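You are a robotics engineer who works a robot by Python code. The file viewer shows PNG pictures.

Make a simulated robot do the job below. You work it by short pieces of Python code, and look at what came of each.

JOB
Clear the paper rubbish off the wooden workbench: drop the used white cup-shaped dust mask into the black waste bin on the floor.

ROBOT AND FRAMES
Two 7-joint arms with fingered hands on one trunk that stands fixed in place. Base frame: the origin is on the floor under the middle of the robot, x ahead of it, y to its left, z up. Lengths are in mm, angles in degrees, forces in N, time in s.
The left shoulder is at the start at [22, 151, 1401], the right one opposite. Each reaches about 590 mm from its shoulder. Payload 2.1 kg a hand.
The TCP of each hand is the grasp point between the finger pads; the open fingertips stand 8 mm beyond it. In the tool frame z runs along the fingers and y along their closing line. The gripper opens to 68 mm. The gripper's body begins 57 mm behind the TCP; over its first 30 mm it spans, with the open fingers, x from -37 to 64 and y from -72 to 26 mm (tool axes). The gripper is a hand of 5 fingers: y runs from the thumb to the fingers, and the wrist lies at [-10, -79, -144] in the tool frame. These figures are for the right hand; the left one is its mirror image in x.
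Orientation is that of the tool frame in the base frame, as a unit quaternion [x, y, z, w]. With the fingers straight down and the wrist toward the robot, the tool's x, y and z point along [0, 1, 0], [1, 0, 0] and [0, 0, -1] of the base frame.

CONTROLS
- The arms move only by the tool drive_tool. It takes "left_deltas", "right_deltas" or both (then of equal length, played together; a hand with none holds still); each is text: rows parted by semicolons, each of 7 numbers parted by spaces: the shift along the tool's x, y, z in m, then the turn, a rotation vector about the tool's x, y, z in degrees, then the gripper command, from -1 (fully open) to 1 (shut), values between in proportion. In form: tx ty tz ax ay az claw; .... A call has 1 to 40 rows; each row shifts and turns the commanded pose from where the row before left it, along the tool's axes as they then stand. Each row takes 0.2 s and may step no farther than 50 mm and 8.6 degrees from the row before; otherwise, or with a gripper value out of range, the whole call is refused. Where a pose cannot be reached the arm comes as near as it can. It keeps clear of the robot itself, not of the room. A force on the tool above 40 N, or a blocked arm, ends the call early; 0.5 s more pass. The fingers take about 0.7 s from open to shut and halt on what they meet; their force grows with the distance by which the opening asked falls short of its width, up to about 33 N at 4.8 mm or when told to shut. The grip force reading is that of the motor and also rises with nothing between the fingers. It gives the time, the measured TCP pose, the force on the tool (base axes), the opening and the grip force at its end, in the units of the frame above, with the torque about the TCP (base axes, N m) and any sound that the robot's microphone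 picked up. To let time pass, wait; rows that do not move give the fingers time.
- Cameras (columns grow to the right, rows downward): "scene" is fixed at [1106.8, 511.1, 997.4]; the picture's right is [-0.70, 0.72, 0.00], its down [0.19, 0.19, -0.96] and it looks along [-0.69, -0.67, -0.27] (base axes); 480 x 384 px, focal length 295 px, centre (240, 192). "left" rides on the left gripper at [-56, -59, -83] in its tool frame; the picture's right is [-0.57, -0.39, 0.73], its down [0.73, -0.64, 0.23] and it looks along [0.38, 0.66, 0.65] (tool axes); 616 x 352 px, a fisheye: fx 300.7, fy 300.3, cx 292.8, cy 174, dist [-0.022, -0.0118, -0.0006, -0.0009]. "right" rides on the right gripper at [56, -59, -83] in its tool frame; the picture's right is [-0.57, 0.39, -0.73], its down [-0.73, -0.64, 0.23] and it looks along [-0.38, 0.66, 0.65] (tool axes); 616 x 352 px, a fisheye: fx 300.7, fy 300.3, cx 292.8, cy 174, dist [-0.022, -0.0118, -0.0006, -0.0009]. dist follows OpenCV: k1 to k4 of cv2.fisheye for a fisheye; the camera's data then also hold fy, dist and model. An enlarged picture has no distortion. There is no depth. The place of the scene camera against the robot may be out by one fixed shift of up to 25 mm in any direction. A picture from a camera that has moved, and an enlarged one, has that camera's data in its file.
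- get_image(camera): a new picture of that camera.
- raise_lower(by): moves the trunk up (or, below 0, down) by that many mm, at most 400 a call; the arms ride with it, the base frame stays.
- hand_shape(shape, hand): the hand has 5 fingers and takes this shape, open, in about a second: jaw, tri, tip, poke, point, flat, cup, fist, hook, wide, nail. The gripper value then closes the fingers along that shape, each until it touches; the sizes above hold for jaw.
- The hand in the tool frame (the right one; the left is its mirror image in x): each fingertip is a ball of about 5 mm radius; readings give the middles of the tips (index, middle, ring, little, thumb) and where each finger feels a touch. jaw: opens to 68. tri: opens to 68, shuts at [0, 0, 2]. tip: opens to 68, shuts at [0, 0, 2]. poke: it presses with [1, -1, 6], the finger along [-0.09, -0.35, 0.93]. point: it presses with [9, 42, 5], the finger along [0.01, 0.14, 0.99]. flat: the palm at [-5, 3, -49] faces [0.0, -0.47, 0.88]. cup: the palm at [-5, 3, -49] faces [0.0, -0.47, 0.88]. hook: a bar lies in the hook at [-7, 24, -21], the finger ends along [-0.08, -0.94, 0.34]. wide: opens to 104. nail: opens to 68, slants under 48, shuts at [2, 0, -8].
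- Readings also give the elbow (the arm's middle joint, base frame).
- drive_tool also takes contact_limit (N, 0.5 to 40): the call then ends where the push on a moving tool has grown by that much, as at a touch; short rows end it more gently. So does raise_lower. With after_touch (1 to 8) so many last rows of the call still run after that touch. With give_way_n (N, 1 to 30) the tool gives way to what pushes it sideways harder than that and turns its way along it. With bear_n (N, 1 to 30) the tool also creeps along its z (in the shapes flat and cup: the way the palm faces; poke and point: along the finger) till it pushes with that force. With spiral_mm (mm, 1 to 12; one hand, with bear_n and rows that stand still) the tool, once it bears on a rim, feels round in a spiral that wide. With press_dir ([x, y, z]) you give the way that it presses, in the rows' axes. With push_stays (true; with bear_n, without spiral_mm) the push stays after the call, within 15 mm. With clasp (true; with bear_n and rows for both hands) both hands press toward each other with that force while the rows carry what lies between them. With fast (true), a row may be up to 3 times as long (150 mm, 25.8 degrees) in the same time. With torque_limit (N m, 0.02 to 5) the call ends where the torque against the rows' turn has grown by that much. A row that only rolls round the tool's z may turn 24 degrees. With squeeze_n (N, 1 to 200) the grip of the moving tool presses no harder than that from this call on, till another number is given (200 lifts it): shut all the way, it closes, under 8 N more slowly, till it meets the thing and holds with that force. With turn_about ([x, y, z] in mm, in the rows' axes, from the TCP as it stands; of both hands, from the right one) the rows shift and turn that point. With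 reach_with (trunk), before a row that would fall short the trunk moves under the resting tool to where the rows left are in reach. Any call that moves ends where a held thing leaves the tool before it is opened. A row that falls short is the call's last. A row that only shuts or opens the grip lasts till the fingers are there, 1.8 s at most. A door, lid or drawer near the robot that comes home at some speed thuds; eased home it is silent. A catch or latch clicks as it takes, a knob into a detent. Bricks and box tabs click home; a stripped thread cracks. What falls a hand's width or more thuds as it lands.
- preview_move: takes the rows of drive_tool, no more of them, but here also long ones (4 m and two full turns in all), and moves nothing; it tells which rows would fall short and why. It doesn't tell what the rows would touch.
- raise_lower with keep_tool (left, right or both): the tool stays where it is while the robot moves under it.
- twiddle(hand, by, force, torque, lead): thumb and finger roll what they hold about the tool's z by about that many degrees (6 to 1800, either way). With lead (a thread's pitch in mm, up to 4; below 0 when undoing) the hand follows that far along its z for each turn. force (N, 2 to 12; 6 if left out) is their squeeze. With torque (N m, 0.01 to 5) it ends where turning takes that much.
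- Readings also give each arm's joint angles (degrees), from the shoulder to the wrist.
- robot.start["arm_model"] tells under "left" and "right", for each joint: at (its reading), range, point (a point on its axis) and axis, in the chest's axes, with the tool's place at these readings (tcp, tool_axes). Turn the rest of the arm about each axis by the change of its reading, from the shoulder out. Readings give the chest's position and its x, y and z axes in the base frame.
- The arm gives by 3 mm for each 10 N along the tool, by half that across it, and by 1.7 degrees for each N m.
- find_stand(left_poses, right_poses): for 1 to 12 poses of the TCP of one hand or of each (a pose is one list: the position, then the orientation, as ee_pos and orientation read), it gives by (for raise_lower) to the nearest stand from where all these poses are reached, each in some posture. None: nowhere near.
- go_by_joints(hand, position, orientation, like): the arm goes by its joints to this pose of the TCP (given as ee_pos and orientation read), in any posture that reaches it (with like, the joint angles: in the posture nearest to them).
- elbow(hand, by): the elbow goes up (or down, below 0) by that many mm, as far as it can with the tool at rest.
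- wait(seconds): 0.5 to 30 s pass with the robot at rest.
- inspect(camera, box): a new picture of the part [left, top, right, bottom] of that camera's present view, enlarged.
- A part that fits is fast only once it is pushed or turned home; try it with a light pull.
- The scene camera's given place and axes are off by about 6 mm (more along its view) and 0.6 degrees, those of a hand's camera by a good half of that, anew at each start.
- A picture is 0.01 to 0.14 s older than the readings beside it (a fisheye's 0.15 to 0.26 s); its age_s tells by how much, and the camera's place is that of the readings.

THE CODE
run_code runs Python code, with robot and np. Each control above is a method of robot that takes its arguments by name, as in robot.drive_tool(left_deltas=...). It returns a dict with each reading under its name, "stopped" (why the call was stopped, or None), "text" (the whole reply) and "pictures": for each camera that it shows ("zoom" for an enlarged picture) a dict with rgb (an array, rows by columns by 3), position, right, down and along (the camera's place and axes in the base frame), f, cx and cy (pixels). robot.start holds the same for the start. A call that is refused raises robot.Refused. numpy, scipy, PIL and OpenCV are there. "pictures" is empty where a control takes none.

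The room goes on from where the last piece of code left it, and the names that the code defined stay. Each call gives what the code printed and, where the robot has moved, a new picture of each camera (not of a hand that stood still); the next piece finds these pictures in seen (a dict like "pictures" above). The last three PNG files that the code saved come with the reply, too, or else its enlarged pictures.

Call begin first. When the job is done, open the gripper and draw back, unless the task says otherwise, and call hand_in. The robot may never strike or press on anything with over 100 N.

Request:
begin()

```text
The code runs in /workdir/runs/start0.
time_s: 0.0
left_ee_pos: [254.3, -20.5, 1184.8]
left_orientation: [0.708, 0.707, 0.0, -0.001]
left_force: [0.0, -0.1, -0.4]
left_torque: [0.02, 0.03, -0.02]
left_grip_width: 67.8
left_finger_force: 0.0
left_shape: jaw
left_fingertips: [[-3.8, 37.9, 2.3], [7.4, 39.5, 2.7], [17.9, 39.4, -0.3], [27.4, 37.5, -12.3], [0.5, -39.6, 0.9]]
left_joint angles: [14.5, -3.0, -50.0, 128.2, -21.2, -113.5, 38.4]
left_elbow: [88.5, 118.6, 1195.7]
right_ee_pos: [276.9, -326.0, 1181.5]
right_orientation: [0.707, 0.707, 0.0, -0.001]
right_force: [-0.2, 0.4, 0.3]
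right_torque: [0.0, -0.01, 0.0]
right_grip_width: 67.5
right_finger_force: 0.1
right_shape: jaw
right_fingertips: [[4.1, 38.0, 1.6], [-6.9, 38.7, 3.0], [-17.7, 38.0, 0.4], [-28.1, 37.0, -12.0], [-0.2, -39.2, 1.3]]
right_joint angles: [-30.5, 61.7, 30.1, 117.5, 58.8, -61.1, 12.9]
right_elbow: [-6.8, -349.6, 1311.4]
trunk travel left (down, up): [-640.0, 264.0]
chest position: [4.5, -4.3, 1401.1]
chest axes: [[0.9999, 0.0, -0.0113], [0.0, 1.0, 0.0022], [0.0113, -0.0022, 0.9999]]
at 0 s; pictures: scene, right, left
```

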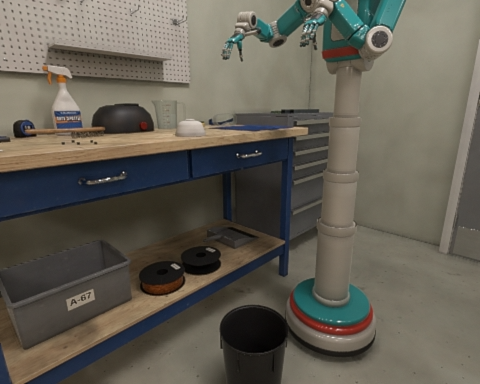

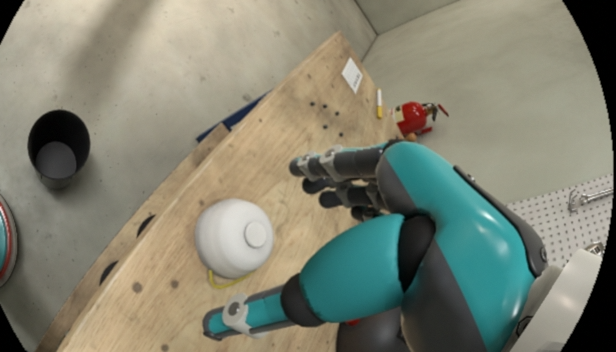

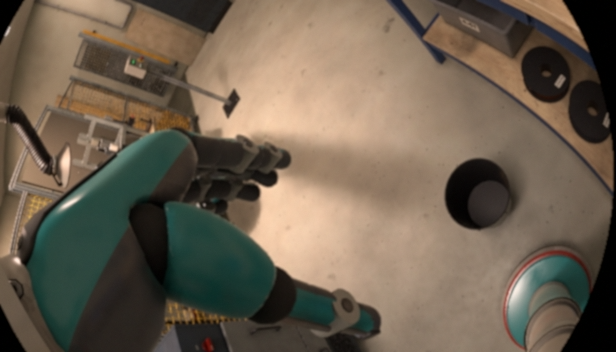

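```python
from PIL import Image
for k,v in robot.start['pictures'].items():
    print(k,{a:b for a,b in v.items() if a!='rgb'})
print(robot.start.keys())
print(robot.start['arm_model'])
a=robot.inspect(camera='scene',box=[140,80,260,170]); 
b=robot.inspect(camera='right',box=[160,170,320,320])
c=robot.inspect(camera='scene',box=[0,40,320,260])
for r in (a,b,c): print({k:v for k,v in r['pictures']['zoom'].items() if k!='rgb'}, r['pictures']['zoom']['rgb'].shape)
```

```text
scene {'position': array([1106.8,  511.1,  997.4]), 'right': array([-0.6955,  0.7185,  0.    ]), 'down': array([ 0.193 ,  0.1868, -0.9632]), 'along': array([-0.6921, -0.6699, -0.2686]), 'f': 294.7, 'cx': 240.0, 'cy': 192.0, 'age_s': 0.089}
right {'position': array([ 219.4, -269.5, 1263.7]), 'right': array([ 0.3884, -0.5658,  0.7273]), 'down': array([-0.6404, -0.7333, -0.2284]), 'along': array([ 0.6627, -0.377 , -0.6471]), 'f': 300.7, 'cx': 292.8, 'cy': 174.0, 'fy': 300.3, 'dist': array([-0.022 , -0.0118, -0.0006, -0.0009]), 'model': 'fisheye', 'age_s': 0.229}
left {'position': array([ 194.8,  -76.6, 1267.8]), 'right': array([-0.3878, -0.5651, -0.7282]), 'down': array([-0.6393,  0.734 , -0.2293]), 'along': array([ 0.6641,  0.3766, -0.6459]), 'f': 300.7, 'cx': 292.8, 'cy': 174.0, 'fy': 300.3, 'dist': array([-0.022 , -0.0118, -0.0006, -0.0009]), 'model': 'fisheye', 'age_s': 0.226}
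dict_keys(['stopped', 'text', 'time_s', 'left_ee_pos', 'left_orientation', 'left_force', 'left_torque', 'left_grip_width', 'left_finger_force', 'left_shape', 'left_fingertips', 'left_joint angles', 'left_elbow', 'right_ee_pos', 'right_orientation', 'right_force', 'right_torque', 'right_grip_width', 'right_finger_force', 'right_shape', 'right_fingertips', 'right_joint angles', 'right_elbow', 'trunk travel left (down, up)', 'chest position', 'chest axes', 'pictures', 'arm_model'])
{'left': {'at': [14.47, -3.01, -50.02, 128.24, -21.19, -113.51, 38.39], 'range': [[-66.0, 170.0], [-23.0, 147.0], [-147.0, 147.0], [2.0, 144.0], [-164.0, 164.0], [-115.0, 115.0], [-172.0, 172.0]], 'point': [[17.1, 94.7, 0.0], [17.1, 153.9, -0.1], [33.6, 150.3, -63.4], [87.6, 122.6, -206.0], [123.1, 72.9, -173.3], [167.6, -4.8, -69.5], [201.3, -4.9, -113.0]], 'axis': [[0.0, -1.0, 0.0022], [0.9678, 0.0005, 0.2518], [-0.2515, 0.0545, 0.9663], [-0.7501, -0.6419, -0.159], [-0.3248, 0.567, -0.757], [-0.4911, -0.7851, -0.3773], [-0.6116, 0.0024, 0.7912]], 'slides': [False, False, False, False, False, False, False], 'tcp': [248.6, -15.1, -212.3], 'tool_axes': [[-0.0002, 1.0, -0.0031], [0.9999, 0.0002, 0.0123], [0.0123, -0.0031, -0.9999]]}, 'right': {'at': [-30.46, 61.73, 30.12, 117.55, 58.84, -61.14, 12.93], 'range': [[-66.0, 170.0], [-23.0, 147.0], [-147.0, 147.0], [2.0, 144.0], [-164.0, 164.0], [-115.0, 115.0], [-172.0, 172.0]], 'point': [[17.1, -88.6, 0.4], [17.1, -147.8, 0.5], [1.4, -205.6, -26.1], [-10.6, -346.4, -89.7], [58.0, -356.3, -90.5], [191.1, -329.3, -71.4], [224.7, -329.5, -114.9]], 'axis': [[0.0, -1.0, 0.0022], [-0.863, 0.0011, 0.5051], [-0.2393, -0.8816, -0.4069], [-0.0483, -0.4077, 0.9118], [0.9705, 0.1968, 0.1394], [0.1772, -0.974, 0.1414], [0.6117, -0.0036, -0.7911]], 'slides': [False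, False, False, False, False, False, False], 'tcp': [272.1, -320.1, -214.3], 'tool_axes': [[-0.0002, 1.0, -0.0047], [0.9999, 0.0003, 0.0124], [0.0124, -0.0047, -0.9999]]}}
{'position': array([1106.8,  511.1,  997.4]), 'right': array([-0.6955,  0.7185,  0.    ]), 'down': array([ 0.193 ,  0.1868, -0.9632]), 'along': array([-0.6921, -0.6699, -0.2686]), 'f': 1178.8, 'cx': 400.0, 'cy': 460.0, 'age_s': 0.089} (384, 480, 3)
{'position': array([ 219.4, -269.5, 1263.7]), 'right': array([ 0.3884, -0.5658,  0.7273]), 'down': array([-0.6404, -0.7333, -0.2284]), 'along': array([ 0.6627, -0.377 , -0.6471]), 'f': 982.9, 'cx': 517.9, 'cy': 29.7, 'age_s': 0.229} (616, 616, 3)
{'position': array([1106.8,  511.1,  997.4]), 'right': array([-0.6955,  0.7185,  0.    ]), 'down': array([ 0.193 ,  0.1868, -0.9632]), 'along': array([-0.6921, -0.6699, -0.2686]), 'f': 442.1, 'cx': 360.0, 'cy': 255.0, 'age_s': 0.089} (384, 480, 3)
at 0 s; pictures: 002_zoom.png, 003_zoom.png, 004_zoom.png
```

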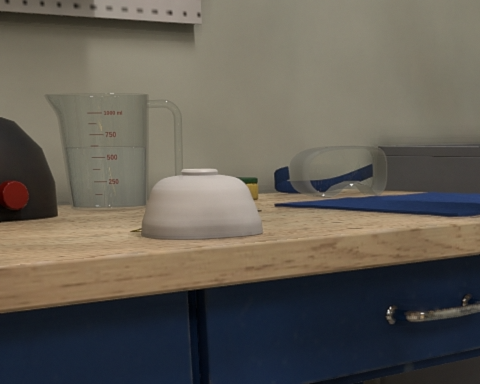

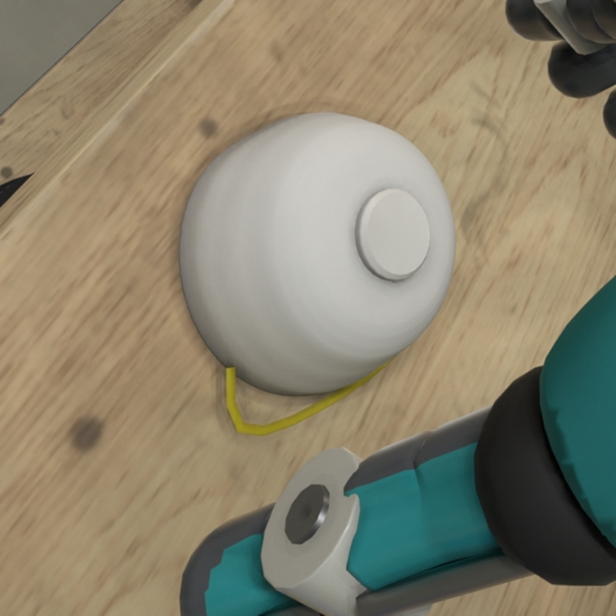

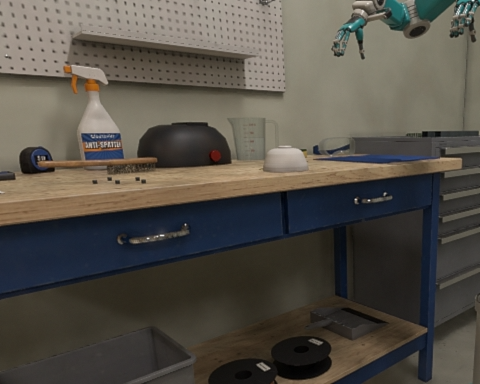

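```python
import cv2
from scipy.spatial.transform import Rotation as Rot
def ray(p,u,v):
    if p.get('model')=='fisheye':
        K=np.array([[p['f'],0,p['cx']],[0,p['fy'],p['cy']],[0,0,1.]])
        x,y=cv2.fisheye.undistortPoints(np.array([[[u,v]]],float),K,np.array(p['dist'],float))[0,0]
    else:
        x=(u-p['cx'])/p['f']; y=(v-p['cy'])/p.get('fy',p['f'])
    d=np.array(p['along'])+x*np.array(p['right'])+y*np.array(p['down'])
    return np.array(p['position'],float),d/np.linalg.norm(d)
def tri(*rs):
    A=np.zeros((3,3));bb=np.zeros(3)
    for o,d in rs:
        M=np.eye(3)-np.outer(d,d);A+=M;bb+=M@o
    X=np.linalg.solve(A,bb)
    return X.round(1),[round(float(np.linalg.norm(np.cross(X-o,d))),1) for o,d in rs]
def onz(r,z):
    o,d=r; return (o+d*(z-o[2])/d[2]).round(1)
def proj(p,X):
    q=np.array(X,float)-p['position']; c=np.array([q@p['right'],q@p['down'],q@p['along']])
    if p.get('model')=='fisheye':
        K=np.array([[p['f'],0,p['cx']],[0,p['fy'],p['cy']],[0,0,1.]])
        return cv2.fisheye.projectPoints(c.reshape(1,1,3),np.zeros(3),np.zeros(3),K,np.array(p['dist'],float))[0][0,0]
    return np.array([p['cx']+p['f']*c[0]/c[2],p['cy']+p['f']*c[1]/c[2]])
A=a['pictures']['zoom'];B=b['pictures']['zoom'];S=robot.start['pictures']
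print('valve',tri(ray(A,199.5,170),ray(B,395,233)))
print('bin',tri(ray(S['scene'],254,329),ray(S['right'],59,145),ray(S['left'],478,193)))
d=robot.inspect(camera='scene',box=[200,280,330,384])
e=robot.inspect(camera='right',box=[10,95,110,200])
f=robot.inspect(camera='left',box=[430,145,530,245])
```

```text
valve (array([ 401.7, -443. ,  962.9]), [2.3, 2.3])
bin (array([471.7, -51.9, 274.8]), [10.9, 4.7, 7.2])
at 0 s; pictures: 005_zoom.png, 006_zoom.png, 007_zoom.png
```

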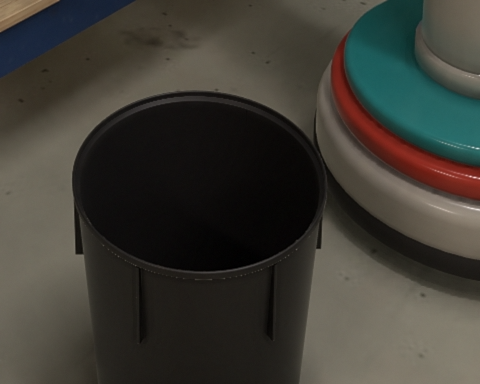

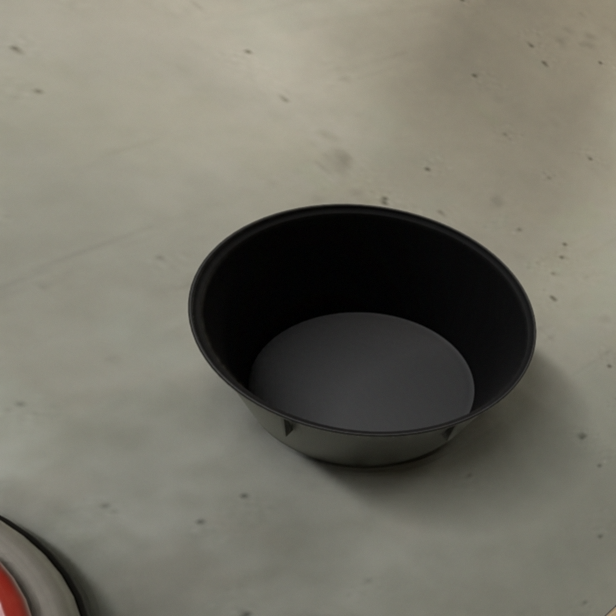

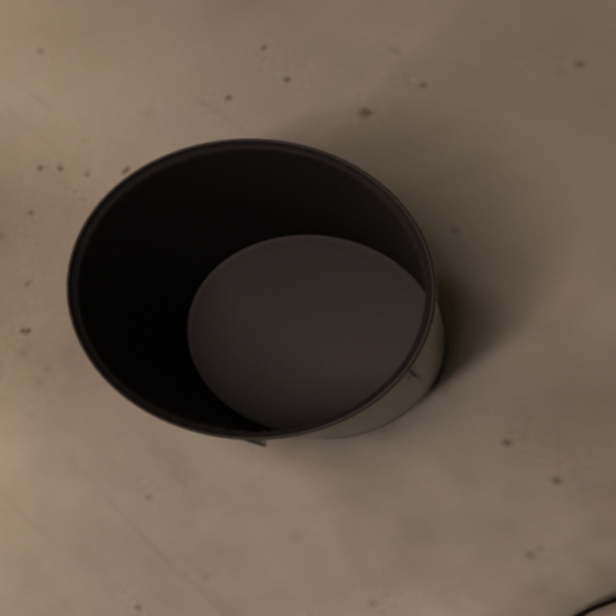

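```python
from scipy.optimize import least_squares
D=d['pictures']['zoom'];E=e['pictures']['zoom'];F=f['pictures']['zoom']
obs=[(D,[(73,182),(200,91),(327,190),(200,280),(110,118),(290,118)]),(E,[(189,305),(345,204),(536,335),(380,436)]),(F,[(67,285),(245,139),(438,300),(255,438)])]
def res(p):
    out=[]
    for P,pts in obs:
        for u,v in pts:
            X=onz(ray(P,u,v),p[2]) if False else None
            o,dd=ray(P,u,v);X=o+dd*(p[2]-o[2])/dd[2]
            out.append(np.hypot(X[0]-p[0],X[1]-p[1])-p[3])
    return out
r=least_squares(res,[470,-50,275,120]);print(r.x,np.round(r.fun,1))
for z in (900,905,910,915,920):
    print(z,[onz(ray(B,u,v),z)[:2].tolist() for u,v in [(180,255),(205,340),(250,380),(310,395),(210,165)]], onz(ray(A,202,240),z))
o,dd=ray(A,199.5,170); t=np.dot(np.array([401.7,-443,962.9])-o,A['along']);print(t,t/A['f'])
print('base width',121*t/A['f'],'valve',37*t/A['f'],'height',(235-170)*t/A['f'])
print('edge',[onz(ray(S['right'],u,v),910) for u,v in [(338,31),(232,135),(150,222),(57,350)]])
```

```text
[470.92786778 -47.78951002 283.32473858 118.3843088 ] [-8.8  1.8  5.2  4.4 -8.4  8.6 -5.3 -4.6  3.5  2.7  2.5  7.7 -0.2 -9. ]
900 [[365.9, -403.8], [348.3, -433.4], [348.4, -459.5], [360.0, -487.0], [401.1, -390.2]] [ 436.6 -393.9  900. ]
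905 [[363.9, -401.9], [346.5, -431.1], [346.6, -456.9], [358.1, -484.1], [398.6, -388.5]] [ 471.  -347.4  905. ]
910 [[361.8, -400.1], [344.7, -428.9], [344.8, -454.3], [356.2, -481.1], [396.1, -386.8]] [ 505.4 -301.   910. ]
915 [[359.8, -398.3], [343.0, -426.6], [343.0, -451.7], [354.2, -478.1], [393.6, -385.2]] [ 539.8 -254.5  915. ]
920 [[357.8, -396.4], [341.2, -424.4], [341.3, -449.1], [352.3, -475.1], [391.1, -383.5]] [ 574.2 -208.1  920. ]
1136.418 0.9640464879538513
base width 116.649625042416 valve 35.6697200542925 height 62.66302171700034
edge [array([1142.7, -344.5,  910. ]), array([ 527.2, -344.6,  910. ]), array([ 334.3, -339.1,  910. ]), array([ 129.6, -338.7,  910. ])]
at 0 s; pictures: none, as the robot has not moved
```

```python
last=robot.start
def rows_to(p0,q0,p1,q1,g,step=30,astep=6,n=None):
    R0=Rot.from_quat(q0);R1=Rot.from_quat(q1);p0=np.array(p0,float);p1=np.array(p1,float)
    rv=(R0.inv()*R1).as_rotvec()
    if n is None: n=int(max(1,np.ceil(np.linalg.norm(p1-p0)/step),np.ceil(np.degrees(np.linalg.norm(rv))/astep)))
    out=[]
    for i in range(n):
        Ri=R0*Rot.from_rotvec(rv*i/n)
        t=Ri.inv().apply((p1-p0)/n)/1000
        out.append(' '.join(f'{x:.5f}' for x in [*t,*np.degrees(rv/n),g]))
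    return out
def show(r,h='right'):
    print('stopped',r['stopped'],'t',r['time_s'])
    for k in ('ee_pos','orientation','force','torque','grip_width','finger_force','joint angles','elbow'): print(' ',k,r.get(h+'_'+k),end=';')
    print()
def mv(p,q,g,h='right',prev=False,step=30,astep=6,n=None,**kw):
    global last
    rows=rows_to(last[h+'_ee_pos'],last[h+'_orientation'],p,q,g,step,astep,n)
    if prev: return robot.preview_move(**{h+'_deltas':';'.join(rows)})['text']
    r=robot.drive_tool(**{h+'_deltas':';'.join(rows)},**kw); last={**last,**r}; show(r,h); return r
def qdown(yaw=0,pitch=0):
    R0=Rot.from_matrix(np.array([[0,1,0],[1,0,0],[0,0,-1]]).T)
    return (Rot.from_euler('z',yaw,degrees=True)*Rot.from_euler('y',-pitch,degrees=True)*R0).as_quat()
print(mv([350,-480,1120],qdown(-30),-1,prev=True))
for yaw in (0,-30,-60,30):
    print(yaw,robot.find_stand(right_poses=[[402,-443,930,*qdown(yaw)],[402,-443,1030,*qdown(yaw)]])['text'])
for z in (350,400,450,500):
  for pitch in (0,20):
    print(z,pitch,robot.find_stand(right_poses=[[471,-48,z,*qdown(20,pitch)]])['text'])
```

```text
every row is in reach
right fingertips at the last pose, as now bent (base frame): [[384.0, -494.0, 1119.0], [379.0, -504.0, 1118.0], [374.0, -513.0, 1121.0], [367.0, -521.0, 1133.0], [315.0, -459.0, 1120.0]]
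0 by: None
-30 by: -300.0
-60 by: -300.0
30 by: None
350 0 by: None
350 20 by: None
400 0 by: None
400 20 by: -600.0
450 0 by: -600.0
450 20 by: -600.0
500 0 by: -600.0
500 20 by: -600.0
at 0 s; pictures: scene
```

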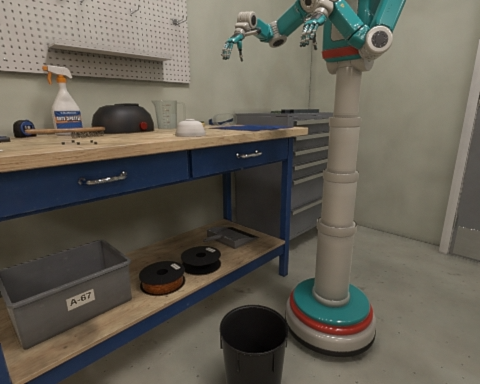

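```python
r=mv([340,-470,1130],qdown(-30),-1)
robot.wait(seconds=0.5)
P=robot.get_image(camera='right')['pictures']['right']
u,v=proj(P,[402,-443,935]);print(u,v)
g=robot.inspect(camera='right',box=[int(u-90),int(max(0,v-90)),int(u+90),int(min(352,v+90))]);G=g['pictures']['zoom']
h=robot.inspect(camera='scene',box=[165,105,225,153]);H=h['pictures']['zoom']
```

```text
stopped None t 2.5
  ee_pos [339.8, -467.1, 1130.4];  orientation [0.866, 0.501, -0.001, 0.002];  force [0.2, 0.8, -0.3];  torque [0.02, -0.03, 0.0];  grip_width 67.7;  finger_force 0.1;  joint angles [20.1, 58.5, -6.7, 59.2, 50.8, -50.5, 9.6];  elbow [85.6, -335.5, 1300.9];
119.59587587935624 174.892468352351
at 3 s; pictures: scene, right, 025_zoom.png, 026_zoom.png
```

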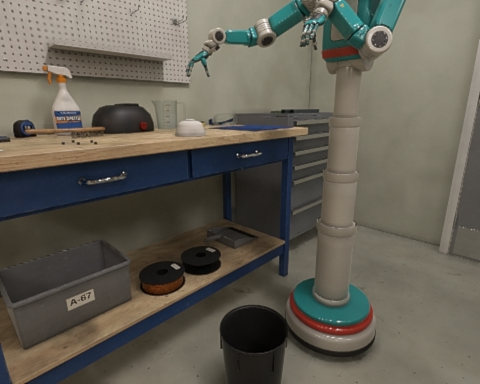

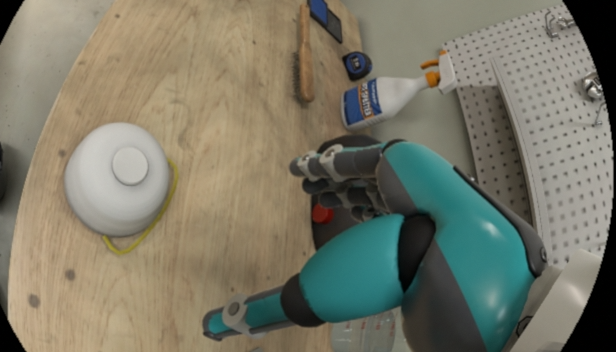

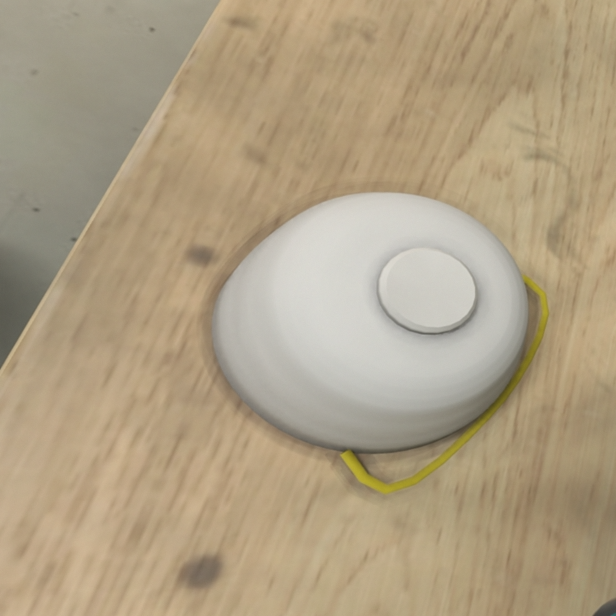

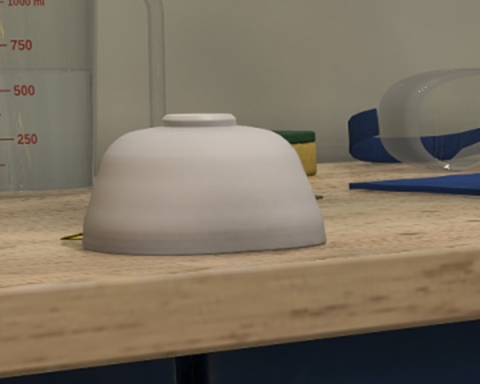

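```python
print('valve',tri(ray(G,427,287),ray(B,395,233),ray(H,199,115)), tri(ray(G,427,287),ray(B,395,233)))
print('knot1',tri(ray(G,200,571),ray(B,86,433)),'knot2',tri(ray(G,200,255),ray(B,208,127)))
print('strap',tri(ray(G,387,490),ray(B,243,430)))
def ortho(P,z,x0,x1,y0,y1,s=3):
    xs=np.arange(x1,x0,-1/s);ys=np.arange(y1,y0,-1/s)
    Y,X=np.meshgrid(ys,xs)
    Q=np.stack([X,Y,np.full_like(X,z)],-1)-P['position']
    cx_,cy_,cz=Q@P['right'],Q@P['down'],Q@P['along']
    if P.get('model')=='fisheye':
        rr=np.hypot(cx_,cy_);th=np.arctan2(rr,cz);k=P['dist'];td=th*(1+k[0]*th**2+k[1]*th**4+k[2]*th**6+k[3]*th**8)
        u=P['cx']+P['f']*td*cx_/rr;v=P['cy']+P['fy']*td*cy_/rr
    else:
        u=P['cx']+P['f']*cx_/cz;v=P['cy']+P['f']*cy_/cz
    im=cv2.remap(np.ascontiguousarray(P['rgb']),u.astype('f4'),v.astype('f4'),cv2.INTER_LINEAR)
    for x in range(int(np.ceil(x0/20)*20),x1,20):
        cv2.line(im,(0,int((x1-x)*s)),(12,int((x1-x)*s)),(255,0,0),1);cv2.putText(im,str(x),(14,int((x1-x)*s)+4),0,.35,(255,0,0))
    for y in range(int(np.ceil(y0/20)*20),y1,20):
        cv2.line(im,(int((y1-y)*s),0),(int((y1-y)*s),12),(255,0,0),1);cv2.putText(im,str(y),(int((y1-y)*s)-14,24),0,.35,(255,0,0))
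    return im
Image.fromarray(np.hstack([ortho(G,903,310,500,-540,-340),ortho(B,903,310,500,-540,-340)])).save('o1.png')
Image.fromarray(np.hstack([ortho(G,962,310,500,-540,-340),ortho(B,962,310,500,-540,-340)])).save('o2.png')
Image.fromarray(ortho(seen['right'],903,-100,900,-1000,-200,s=1)).save('o3.png')
```

```text
valve (array([ 402.8, -443.1,  963.5]), [2.2, 1.3, 3.2]) (array([ 404.5, -444.4,  963.2]), [0.8, 0.8])
knot1 (array([ 298.2, -415.9,  901.1]), [0.5, 0.5]) knot2 (array([ 412. , -378.8,  900.9]), [0.2, 0.2])
strap (array([ 331.3, -465.7,  905.1]), [0.6, 0.6])
at 3 s; pictures: o1.png, o2.png, o3.png
```

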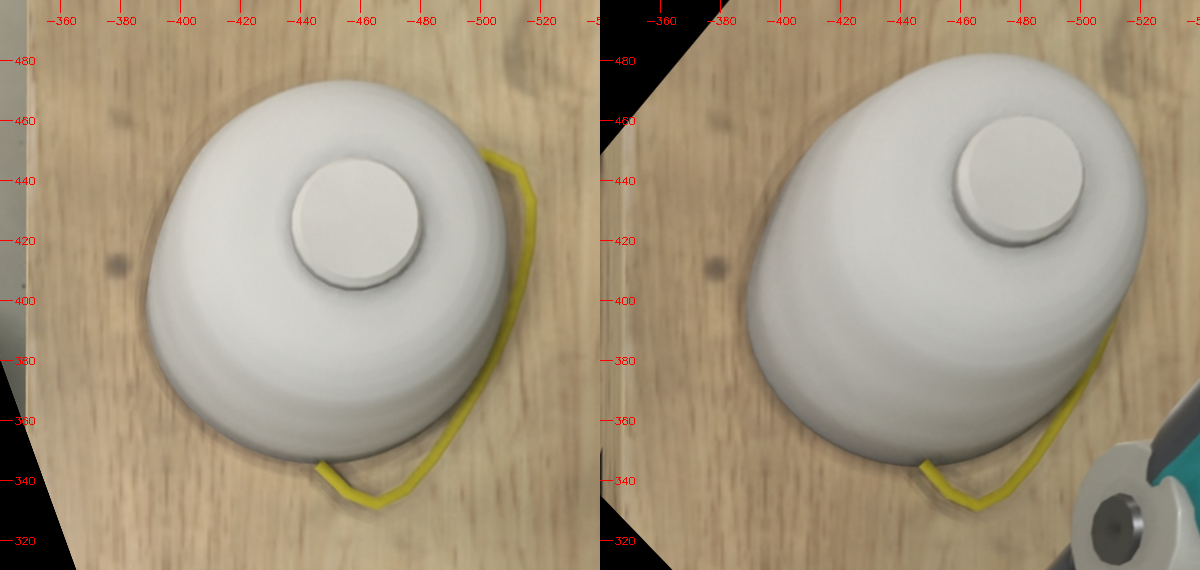

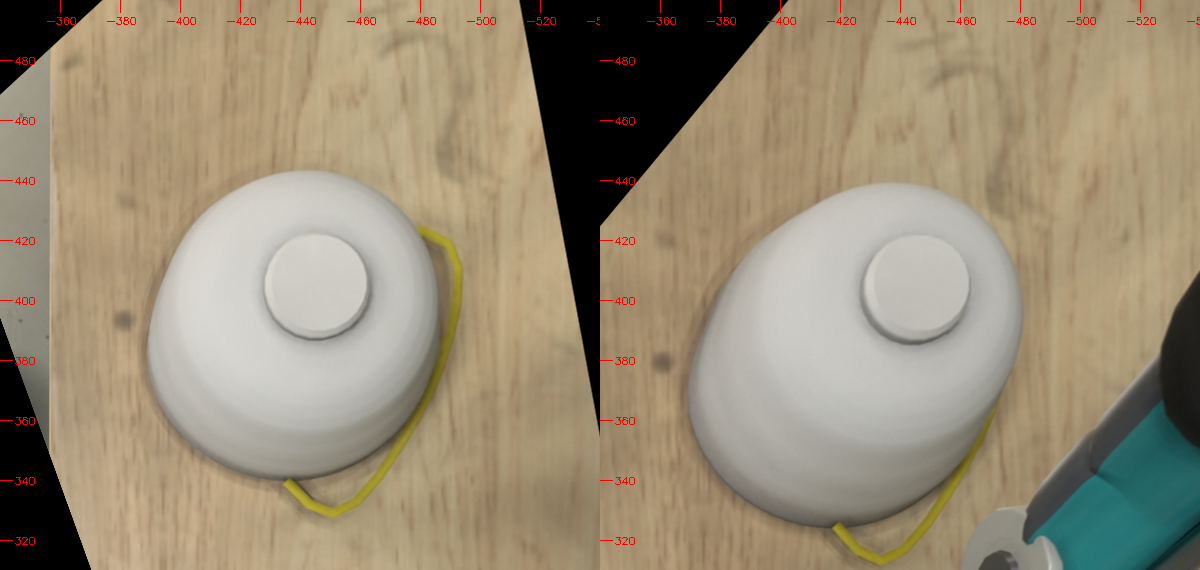

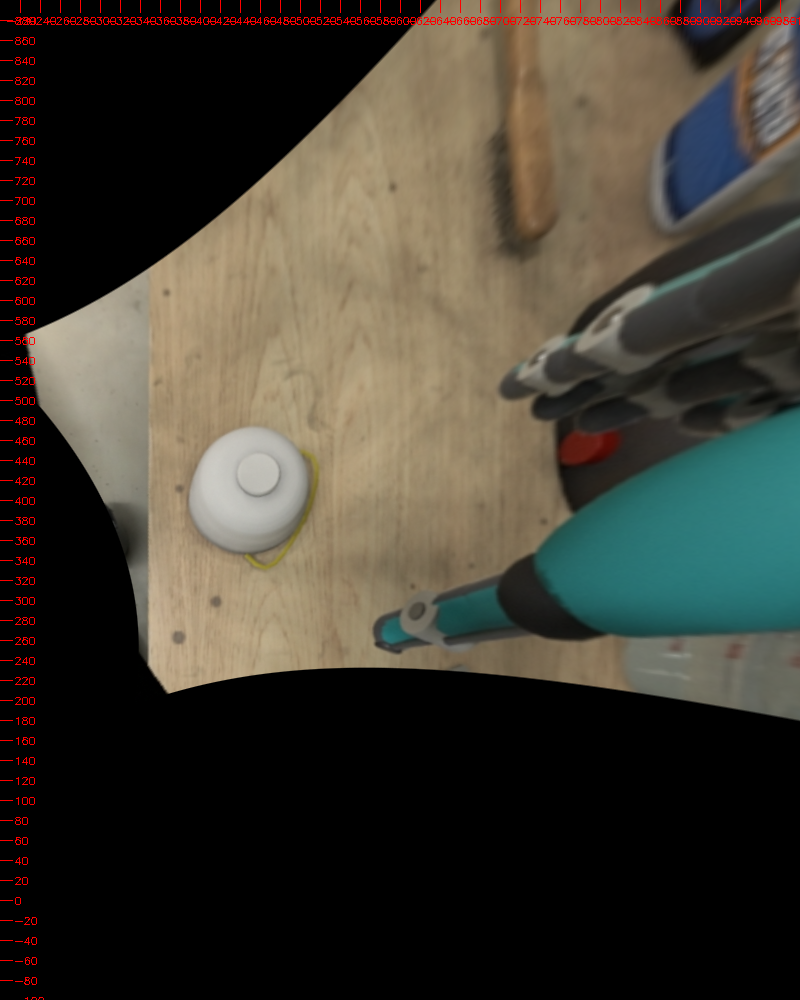

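```python
print(mv([270,250,1200],qdown(10),-1,h='left',prev=True))
r=mv([270,250,1200],qdown(10),-1,h='left')
r=robot.raise_lower(by=-250,keep_tool='right');last={**last,**r};show(r);show(r,'left');print(r['text'])
```

```text
left hand would fall short: row 5, 6, 8 (row 5: joint 4, 6 at its end (1 is at the shoulder); short by 25.0 mm and 1.0 degrees; another posture of the arm reaches the last pose; with reach_with the robot looks for a place from which the rows are in reach)
left fingertips at the last pose, as now bent (base frame): [[306.0, 254.0, 1198.0], [305.0, 265.0, 1197.0], [303.0, 276.0, 1200.0], [299.0, 286.0, 1212.0], [229.0, 245.0, 1199.0]]
stopped None t 4.5
  ee_pos [259.2, 89.0, 1190.2];  orientation [0.682, 0.731, -0.001, -0.002];  force [-0.4, 0.7, 1.0];  torque [0.01, 0.04, -0.01];  grip_width 67.8;  finger_force 0.1;  joint angles [8.5, 15.4, -27.7, 144.4, -3.2, -113.2, 33.2];  elbow [77.2, 195.4, 1191.3];
stopped None t 8.6
  ee_pos [338.3, -466.0, 1132.1];  orientation [0.866, 0.501, -0.001, 0.002];  force [-0.2, -0.5, 0.1];  torque [0.01, -0.03, -0.02];  grip_width 67.7;  finger_force 0.0;  joint angles [76.1, 67.4, -16.2, 64.3, 45.8, -97.5, 3.3];  elbow [128.8, -350.2, 1150.4];
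stopped None t 8.6
  ee_pos [261.9, 88.9, 929.4];  orientation [0.681, 0.732, -0.018, -0.021];  force [0.8, -0.2, 0.8];  torque [0.02, 0.02, 0.04];  grip_width 67.8;  finger_force 0.1;  joint angles [5.0, 7.3, -23.5, 144.3, -9.9, -112.0, 23.4];  elbow [63.9, 168.0, 934.2];
time_s: 8.6
left_ee_pos: [261.9, 88.9, 929.4]
left_orientation: [0.681, 0.732, -0.018, -0.021]
left_force: [0.8, -0.2, 0.8]
left_torque: [0.02, 0.02, 0.04]
left_grip_width: 67.8
left_finger_force: 0.1
left_shape: jaw
left_fingertips: [[-3.8, 37.9, 2.3], [7.4, 39.5, 2.7], [17.9, 39.4, -0.3], [27.4, 37.5, -12.3], [0.5, -39.6, 0.9]]
left_joint angles: [5.0, 7.3, -23.5, 144.3, -9.9, -112.0, 23.4]
left_elbow: [63.9, 168.0, 934.2]
right_ee_pos: [338.3, -466.0, 1132.1]
right_orientation: [0.866, 0.501, -0.001, 0.002]
right_force: [-0.2, -0.5, 0.1]
right_torque: [0.01, -0.03, -0.02]
right_grip_width: 67.7
right_finger_force: 0.0
right_shape: jaw
right_fingertips: [[4.1, 38.0, 1.6], [-6.9, 38.7, 3.0], [-17.7, 38.0, 0.4], [-27.6, 36.9, -12.9], [-0.2, -39.2, 1.3]]
right_joint angles: [76.1, 67.4, -16.2, 64.3, 45.8, -97.5, 3.3]
right_elbow: [128.8, -350.2, 1150.4]
trunk travel left (down, up): [-390.0, 514.0]
chest position: [18.6, -2.0, 1152.8]
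chest axes: [[0.9976, 0.0001, -0.0693], [0.0, 1.0, 0.0019], [0.0693, -0.0019, 0.9976]]
at 9 s; pictures: scene, left
```

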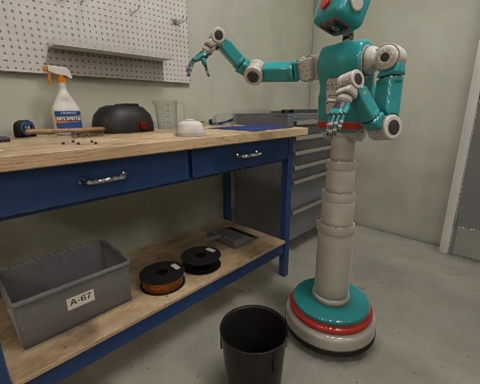

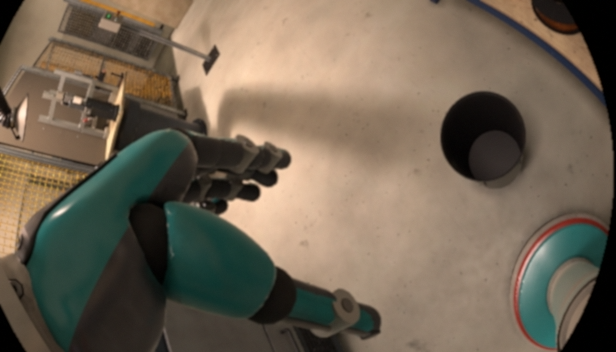

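```python
print(mv([350,250,880],qdown(15,15),-1,h='left',prev=True))
print(mv([350,-500,1070],qdown(-55),-1,prev=True))
for yaw in (-30,-45,-60,-75,-90):
    print(yaw,robot.find_stand(right_poses=[[404,-444,930,*qdown(yaw)],[404,-444,1010,*qdown(yaw)]])['text'])
```

```text
every row is in reach
left fingertips at the last pose, as now bent (base frame): [[386.0, 256.0, 888.0], [385.0, 267.0, 888.0], [381.0, 278.0, 890.0], [374.0, 286.0, 901.0], [313.0, 241.0, 869.0]]
every row is in reach
right fingertips at the last pose, as now bent (base frame): [[375.0, -530.0, 1067.0], [367.0, -537.0, 1066.0], [358.0, -544.0, 1069.0], [348.0, -548.0, 1082.0], [328.0, -469.0, 1068.0]]
-30 by: -100.0
-45 by: -100.0
-60 by: -100.0
-75 by: None
-90 by: None
at 9 s; pictures: scene
```

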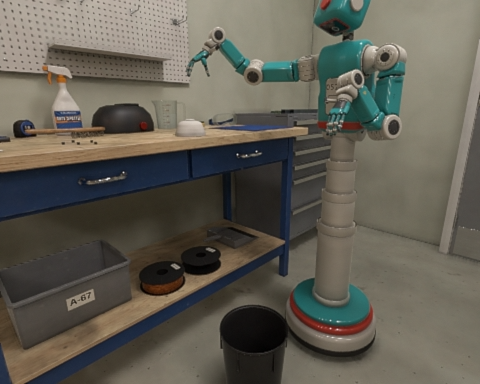

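```python
r=mv([350,250,880],qdown(15,15),-1,h='left')
r=mv([365,-500,1060],qdown(-55),-1)
r=robot.hand_shape(shape='wide',hand='right');last={**last,**r};show(r);print(r['right_fingertips'])
P=robot.get_image(camera='right')['pictures']['right']
u,v=proj(P,[404,-444,935]);print(u,v,P['position'])
g=robot.inspect(camera='right',box=[int(max(0,u-110)),int(max(0,v-110)),int(u+110),int(min(352,v+110))]);G2=g['pictures']['zoom']
Image.fromarray(np.hstack([ortho(P,902,310,500,-540,-340),ortho(P,963,310,500,-540,-340)])).save('o1.png')
```

```text
stopped None t 10.5
  ee_pos [349.1, 248.3, 880.8];  orientation [0.604, 0.786, 0.102, 0.079];  force [-0.3, 0.2, -0.8];  torque [0.0, 0.01, 0.03];  grip_width 67.8;  finger_force 0.1;  joint angles [-2.9, 25.3, 4.8, 117.5, 7.1, -61.8, 24.5];  elbow [34.3, 245.3, 950.3];
stopped None t 11.9
  ee_pos [365.5, -502.5, 1060.4];  orientation [0.955, 0.297, -0.001, -0.001];  force [0.1, 0.7, 0.1];  torque [0.01, 0.0, 0.01];  grip_width 67.7;  finger_force 0.0;  joint angles [72.7, 59.9, -20.9, 49.3, 29.0, -83.6, 23.4];  elbow [152.5, -334.2, 1129.8];
stopped None t 12.8
  ee_pos [365.2, -502.4, 1060.8];  orientation [0.954, 0.3, -0.001, -0.002];  force [-0.7, 0.0, -0.2];  torque [-0.04, 0.03, 0.04];  grip_width 103.6;  finger_force 0.0;  joint angles [72.7, 60.0, -20.8, 49.4, 29.1, -83.6, 23.3];  elbow [152.5, -334.2, 1129.8];
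[[3.7, 55.4, -10.1], [-6.7, 56.0, -8.7], [-18.1, 55.1, -9.8], [-29.3, 50.1, -22.7], [0.1, -55.3, -9.8]]
72.40741871392584 204.84527347449506 [ 378.5 -421.4 1142.1]
at 13 s; pictures: scene, right, left, o1.png
```

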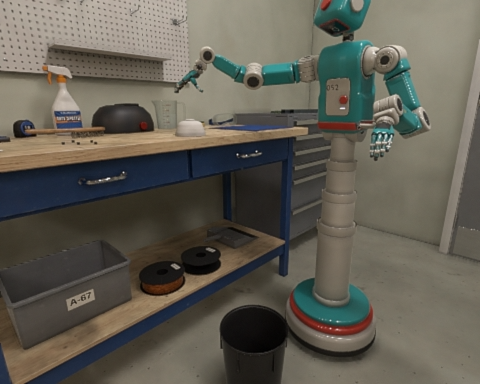

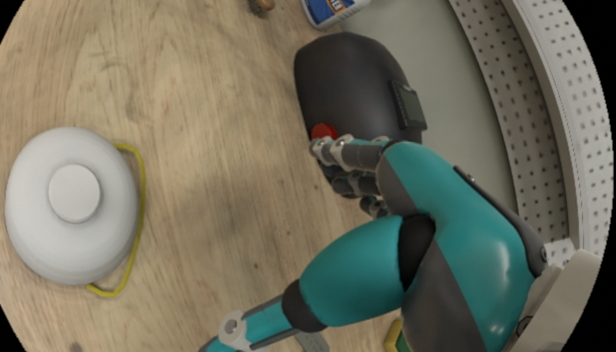

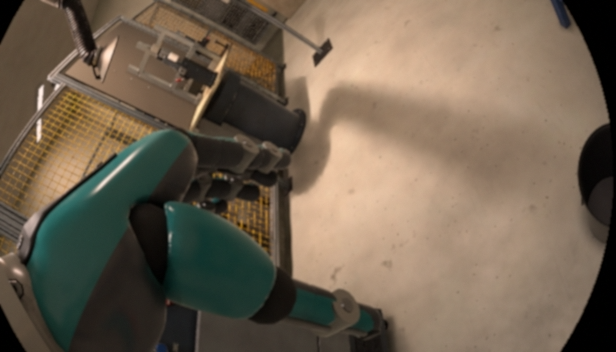

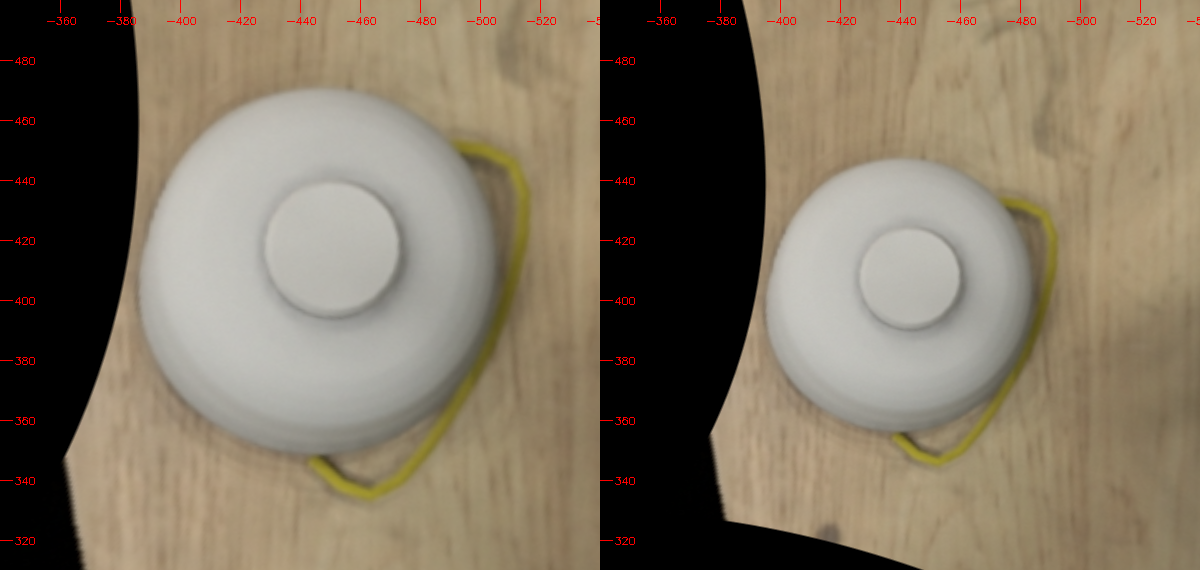

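```python
r=robot.raise_lower(by=-70,keep_tool='right');last={**last,**r};show(r)
q=qdown(-45);R=Rot.from_quat(q)
C=np.array([405.5,-443.5,0])+R.apply([3,0,0])
print(C)
t=mv([C[0],C[1],1000],q,-1,prev=True);print(t)
print(mv([C[0],C[1],930],q,-1,prev=True))
if t.startswith('every'):
    r=mv([C[0],C[1],1000],q,-1,step=20)
    r=robot.wait(seconds=0.5);last={**last,**r};show(r)
    P=robot.get_image(camera='right')['pictures']['right']
    Image.fromarray(np.hstack([ortho(P,902,310,500,-540,-340),ortho(P,963,310,500,-540,-340)])).save('o1.png')
    h=robot.inspect(camera='scene',box=[150,80,240,152])
    Image.fromarray(h['pictures']['zoom']['rgb']).save('z.png')
```

```text
stopped None t 14.6
  ee_pos [365.6, -502.3, 1060.3];  orientation [0.954, 0.3, 0.0, -0.002];  force [0.6, 0.3, 0.0];  torque [0.02, 0.01, -0.05];  grip_width 103.7;  finger_force 0.1;  joint angles [98.4, 55.3, -27.4, 37.1, 20.4, -89.1, 14.7];  elbow [172.9, -325.2, 1106.9];
[ 407.62132034 -441.37867966    0.        ]
every row is in reach
right fingertips at the last pose, as now bent (base frame): [[451.0, -479.0, 1011.0], [443.0, -487.0, 1009.0], [435.0, -495.0, 1012.0], [422.0, -499.0, 1025.0], [368.0, -402.0, 1009.0]]
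every row is in reach
right fingertips at the last pose, as now bent (base frame): [[451.0, -479.0, 941.0], [443.0, -487.0, 939.0], [435.0, -495.0, 942.0], [423.0, -499.0, 955.0], [368.0, -402.0, 939.0]]
stopped None t 16.8
  ee_pos [406.6, -444.3, 1001.2];  orientation [0.924, 0.382, -0.001, -0.001];  force [-0.2, 0.7, 0.1];  torque [0.0, 0.0, 0.0];  grip_width 103.7;  finger_force 0.0;  joint angles [73.4, 55.0, -21.3, 59.6, 30.9, -89.0, 24.0];  elbow [171.6, -326.0, 1054.6];
stopped None t 17.3
  ee_pos [407.1, -441.6, 1000.6];  orientation [0.924, 0.382, -0.001, 0.0];  force [-0.7, 0.0, 0.6];  torque [-0.01, 0.03, 0.0];  grip_width 103.7;  finger_force 0.0;  joint angles [73.3, 54.9, -21.3, 59.8, 30.9, -89.1, 24.1];  elbow [171.6, -326.0, 1054.6];
at 17 s; pictures: scene, right, left, o1.png, z.png
```

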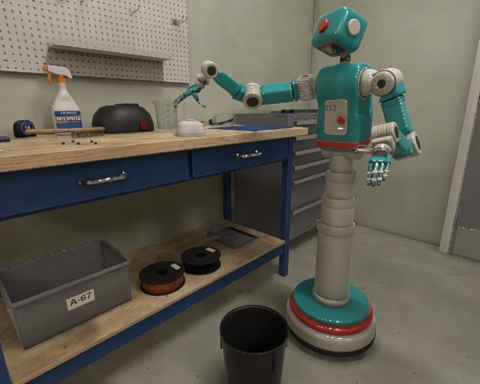

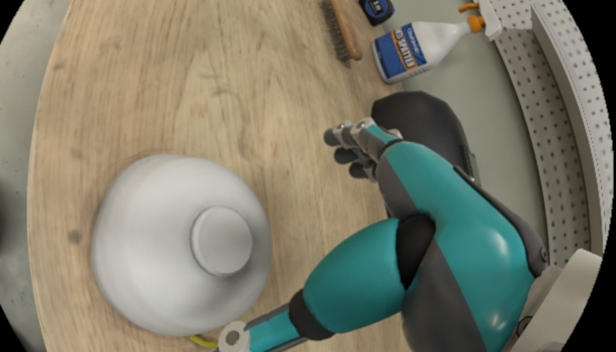

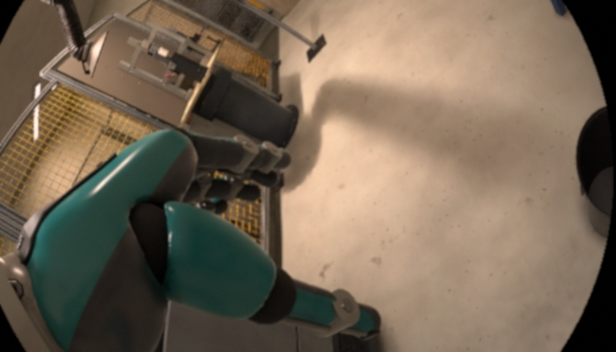

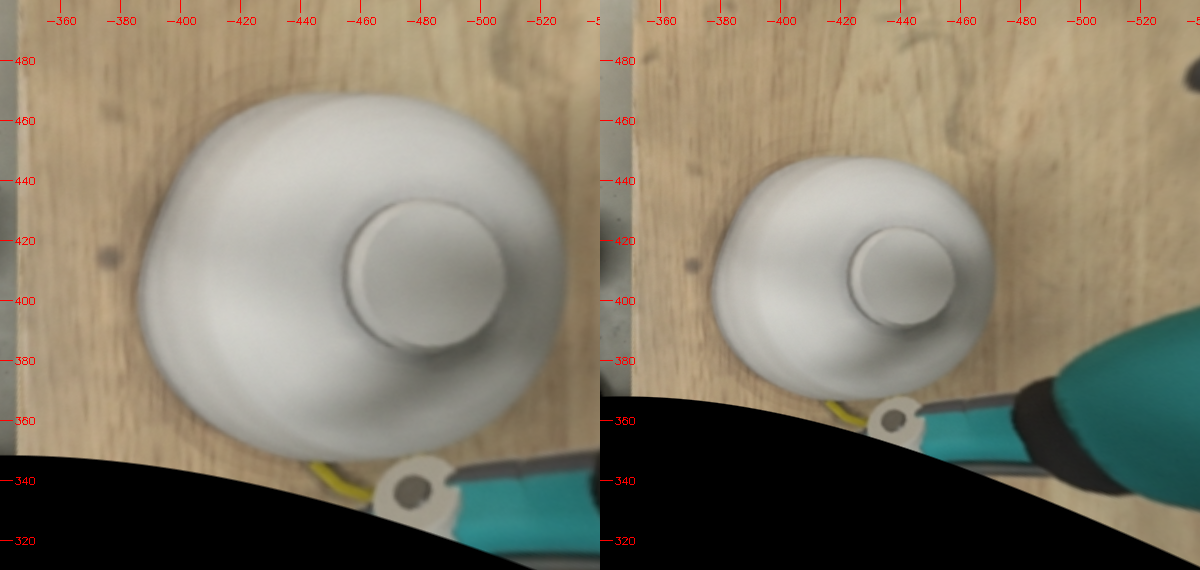

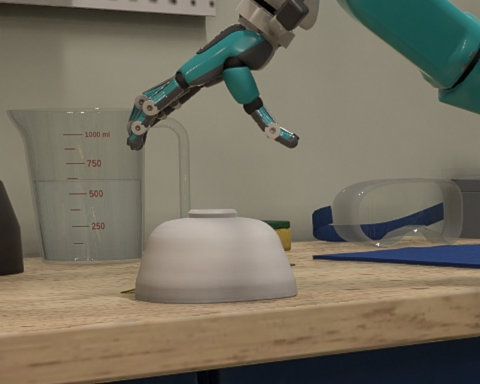

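```python
C=np.array([408.5,-440.5])
r=mv([C[0],C[1],965],q,-1,step=12)
r=mv([C[0],C[1],930],q,-1,step=3,contact_limit=2.0)
print(r['text'])
h=robot.inspect(camera='scene',box=[155,92,225,148])
```

```text
stopped None t 18.3
  ee_pos [410.0, -440.0, 964.1];  orientation [0.924, 0.382, -0.002, 0.0];  force [0.0, 0.6, -0.6];  torque [-0.02, -0.01, -0.01];  grip_width 103.7;  finger_force 0.0;  joint angles [64.0, 55.7, -19.3, 62.7, 32.3, -84.2, 27.6];  elbow [166.4, -326.6, 1031.7];
stopped None t 21.4
  ee_pos [407.2, -441.6, 930.7];  orientation [0.924, 0.383, 0.004, 0.001];  force [-0.1, 0.2, 1.3];  torque [0.02, 0.03, 0.03];  grip_width 103.8;  finger_force 0.0;  joint angles [55.9, 56.1, -17.4, 64.2, 33.4, -78.6, 30.3];  elbow [157.7, -328.9, 1018.9];
time_s: 21.4
left_ee_pos: [350.0, 248.8, 810.0]
left_orientation: [0.604, 0.786, 0.102, 0.079]
left_force: [0.3, 1.0, 0.5]
left_torque: [0.02, 0.01, -0.02]
left_grip_width: 67.8
left_finger_force: 0.0
left_shape: jaw
left_fingertips: [[-3.8, 37.9, 2.3], [7.4, 39.5, 2.7], [17.9, 39.4, -0.3], [28.0, 37.4, -13.4], [0.5, -39.6, 0.9]]
left_joint angles: [-2.3, 21.0, 8.2, 118.8, 7.2, -62.1, 19.4]
left_elbow: [35.9, 231.9, 875.9]
right_ee_pos: [407.2, -441.6, 930.7]
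right_orientation: [0.924, 0.383, 0.004, 0.001]
right_force: [-0.1, 0.2, 1.3]
right_torque: [0.02, 0.03, 0.03]
right_grip_width: 103.8
right_finger_force: 0.0
right_shape: wide
right_fingertips: [[4.0, 57.6, -10.7], [-7.7, 56.9, -9.7], [-17.7, 56.7, -11.7], [-29.5, 50.9, -25.0], [-0.1, -56.3, -10.2]]
right_touch: [-, -, -, -, [1.5, -40.3, -14.0]]
right_joint angles: [55.9, 56.1, -17.4, 64.2, 33.4, -78.6, 30.3]
right_elbow: [157.7, -328.9, 1018.9]
right joints allow a turn about the tool's z of: [50.0, -50.0]
trunk travel left (down, up): [-320.0, 584.0]
chest position: [25.6, -1.1, 1081.5]
chest axes: [[0.995, 0.0001, -0.1002], [0.0, 1.0, 0.0008], [0.1002, -0.0008, 0.995]]
at 21 s; pictures: scene, right, 056_zoom.png
```

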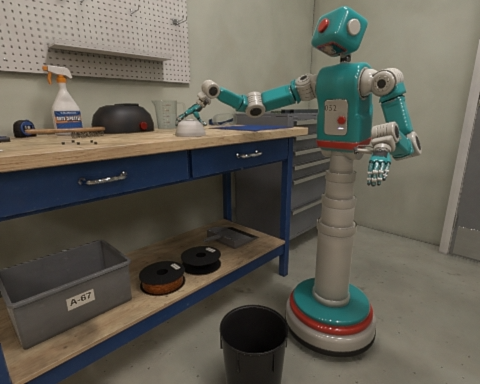

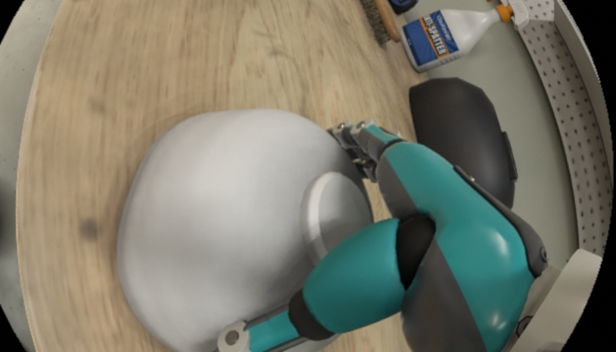

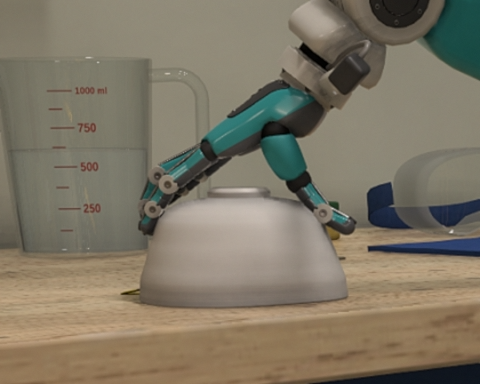

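```python
def rr(r):
    global last
    last={**last,**r};show(r);print(r.get('right_fingertips'));print([l for l in r['text'].split('\n') if 'touch' in l or 'sound' in l or 'heard' in l])
r=robot.drive_tool(right_deltas='0 0 0 0 0 0 1;0 0 0 0 0 0 1;0 0 0 0 0 0 1;0 0 0 0 0 0 1',squeeze_n=5);rr(r)
h=robot.inspect(camera='scene',box=[155,92,225,148])
```

```text
stopped None t 22.7
  ee_pos [407.5, -441.5, 931.1];  orientation [0.924, 0.383, 0.004, 0.003];  force [0.6, -0.7, 2.5];  torque [-0.08, -0.05, 0.01];  grip_width 98.4;  finger_force 4.7;  joint angles [55.8, 56.1, -17.4, 64.3, 33.3, -78.6, 30.5];  elbow [157.7, -328.9, 1018.9];
[[4.2, 53.2, -7.5], [-7.6, 54.5, -7.6], [-18.4, 52.7, -8.6], [-28.9, 46.1, -18.8], [-0.8, -53.1, -7.0]]
['right_touch: [[4.4, 48.7, -7.8], [-7.4, 50.9, -7.1], [-15.9, 48.8, -8.1], -, [-0.8, -37.5, -15.2]]']
at 23 s; pictures: scene, right, 059_zoom.png
```

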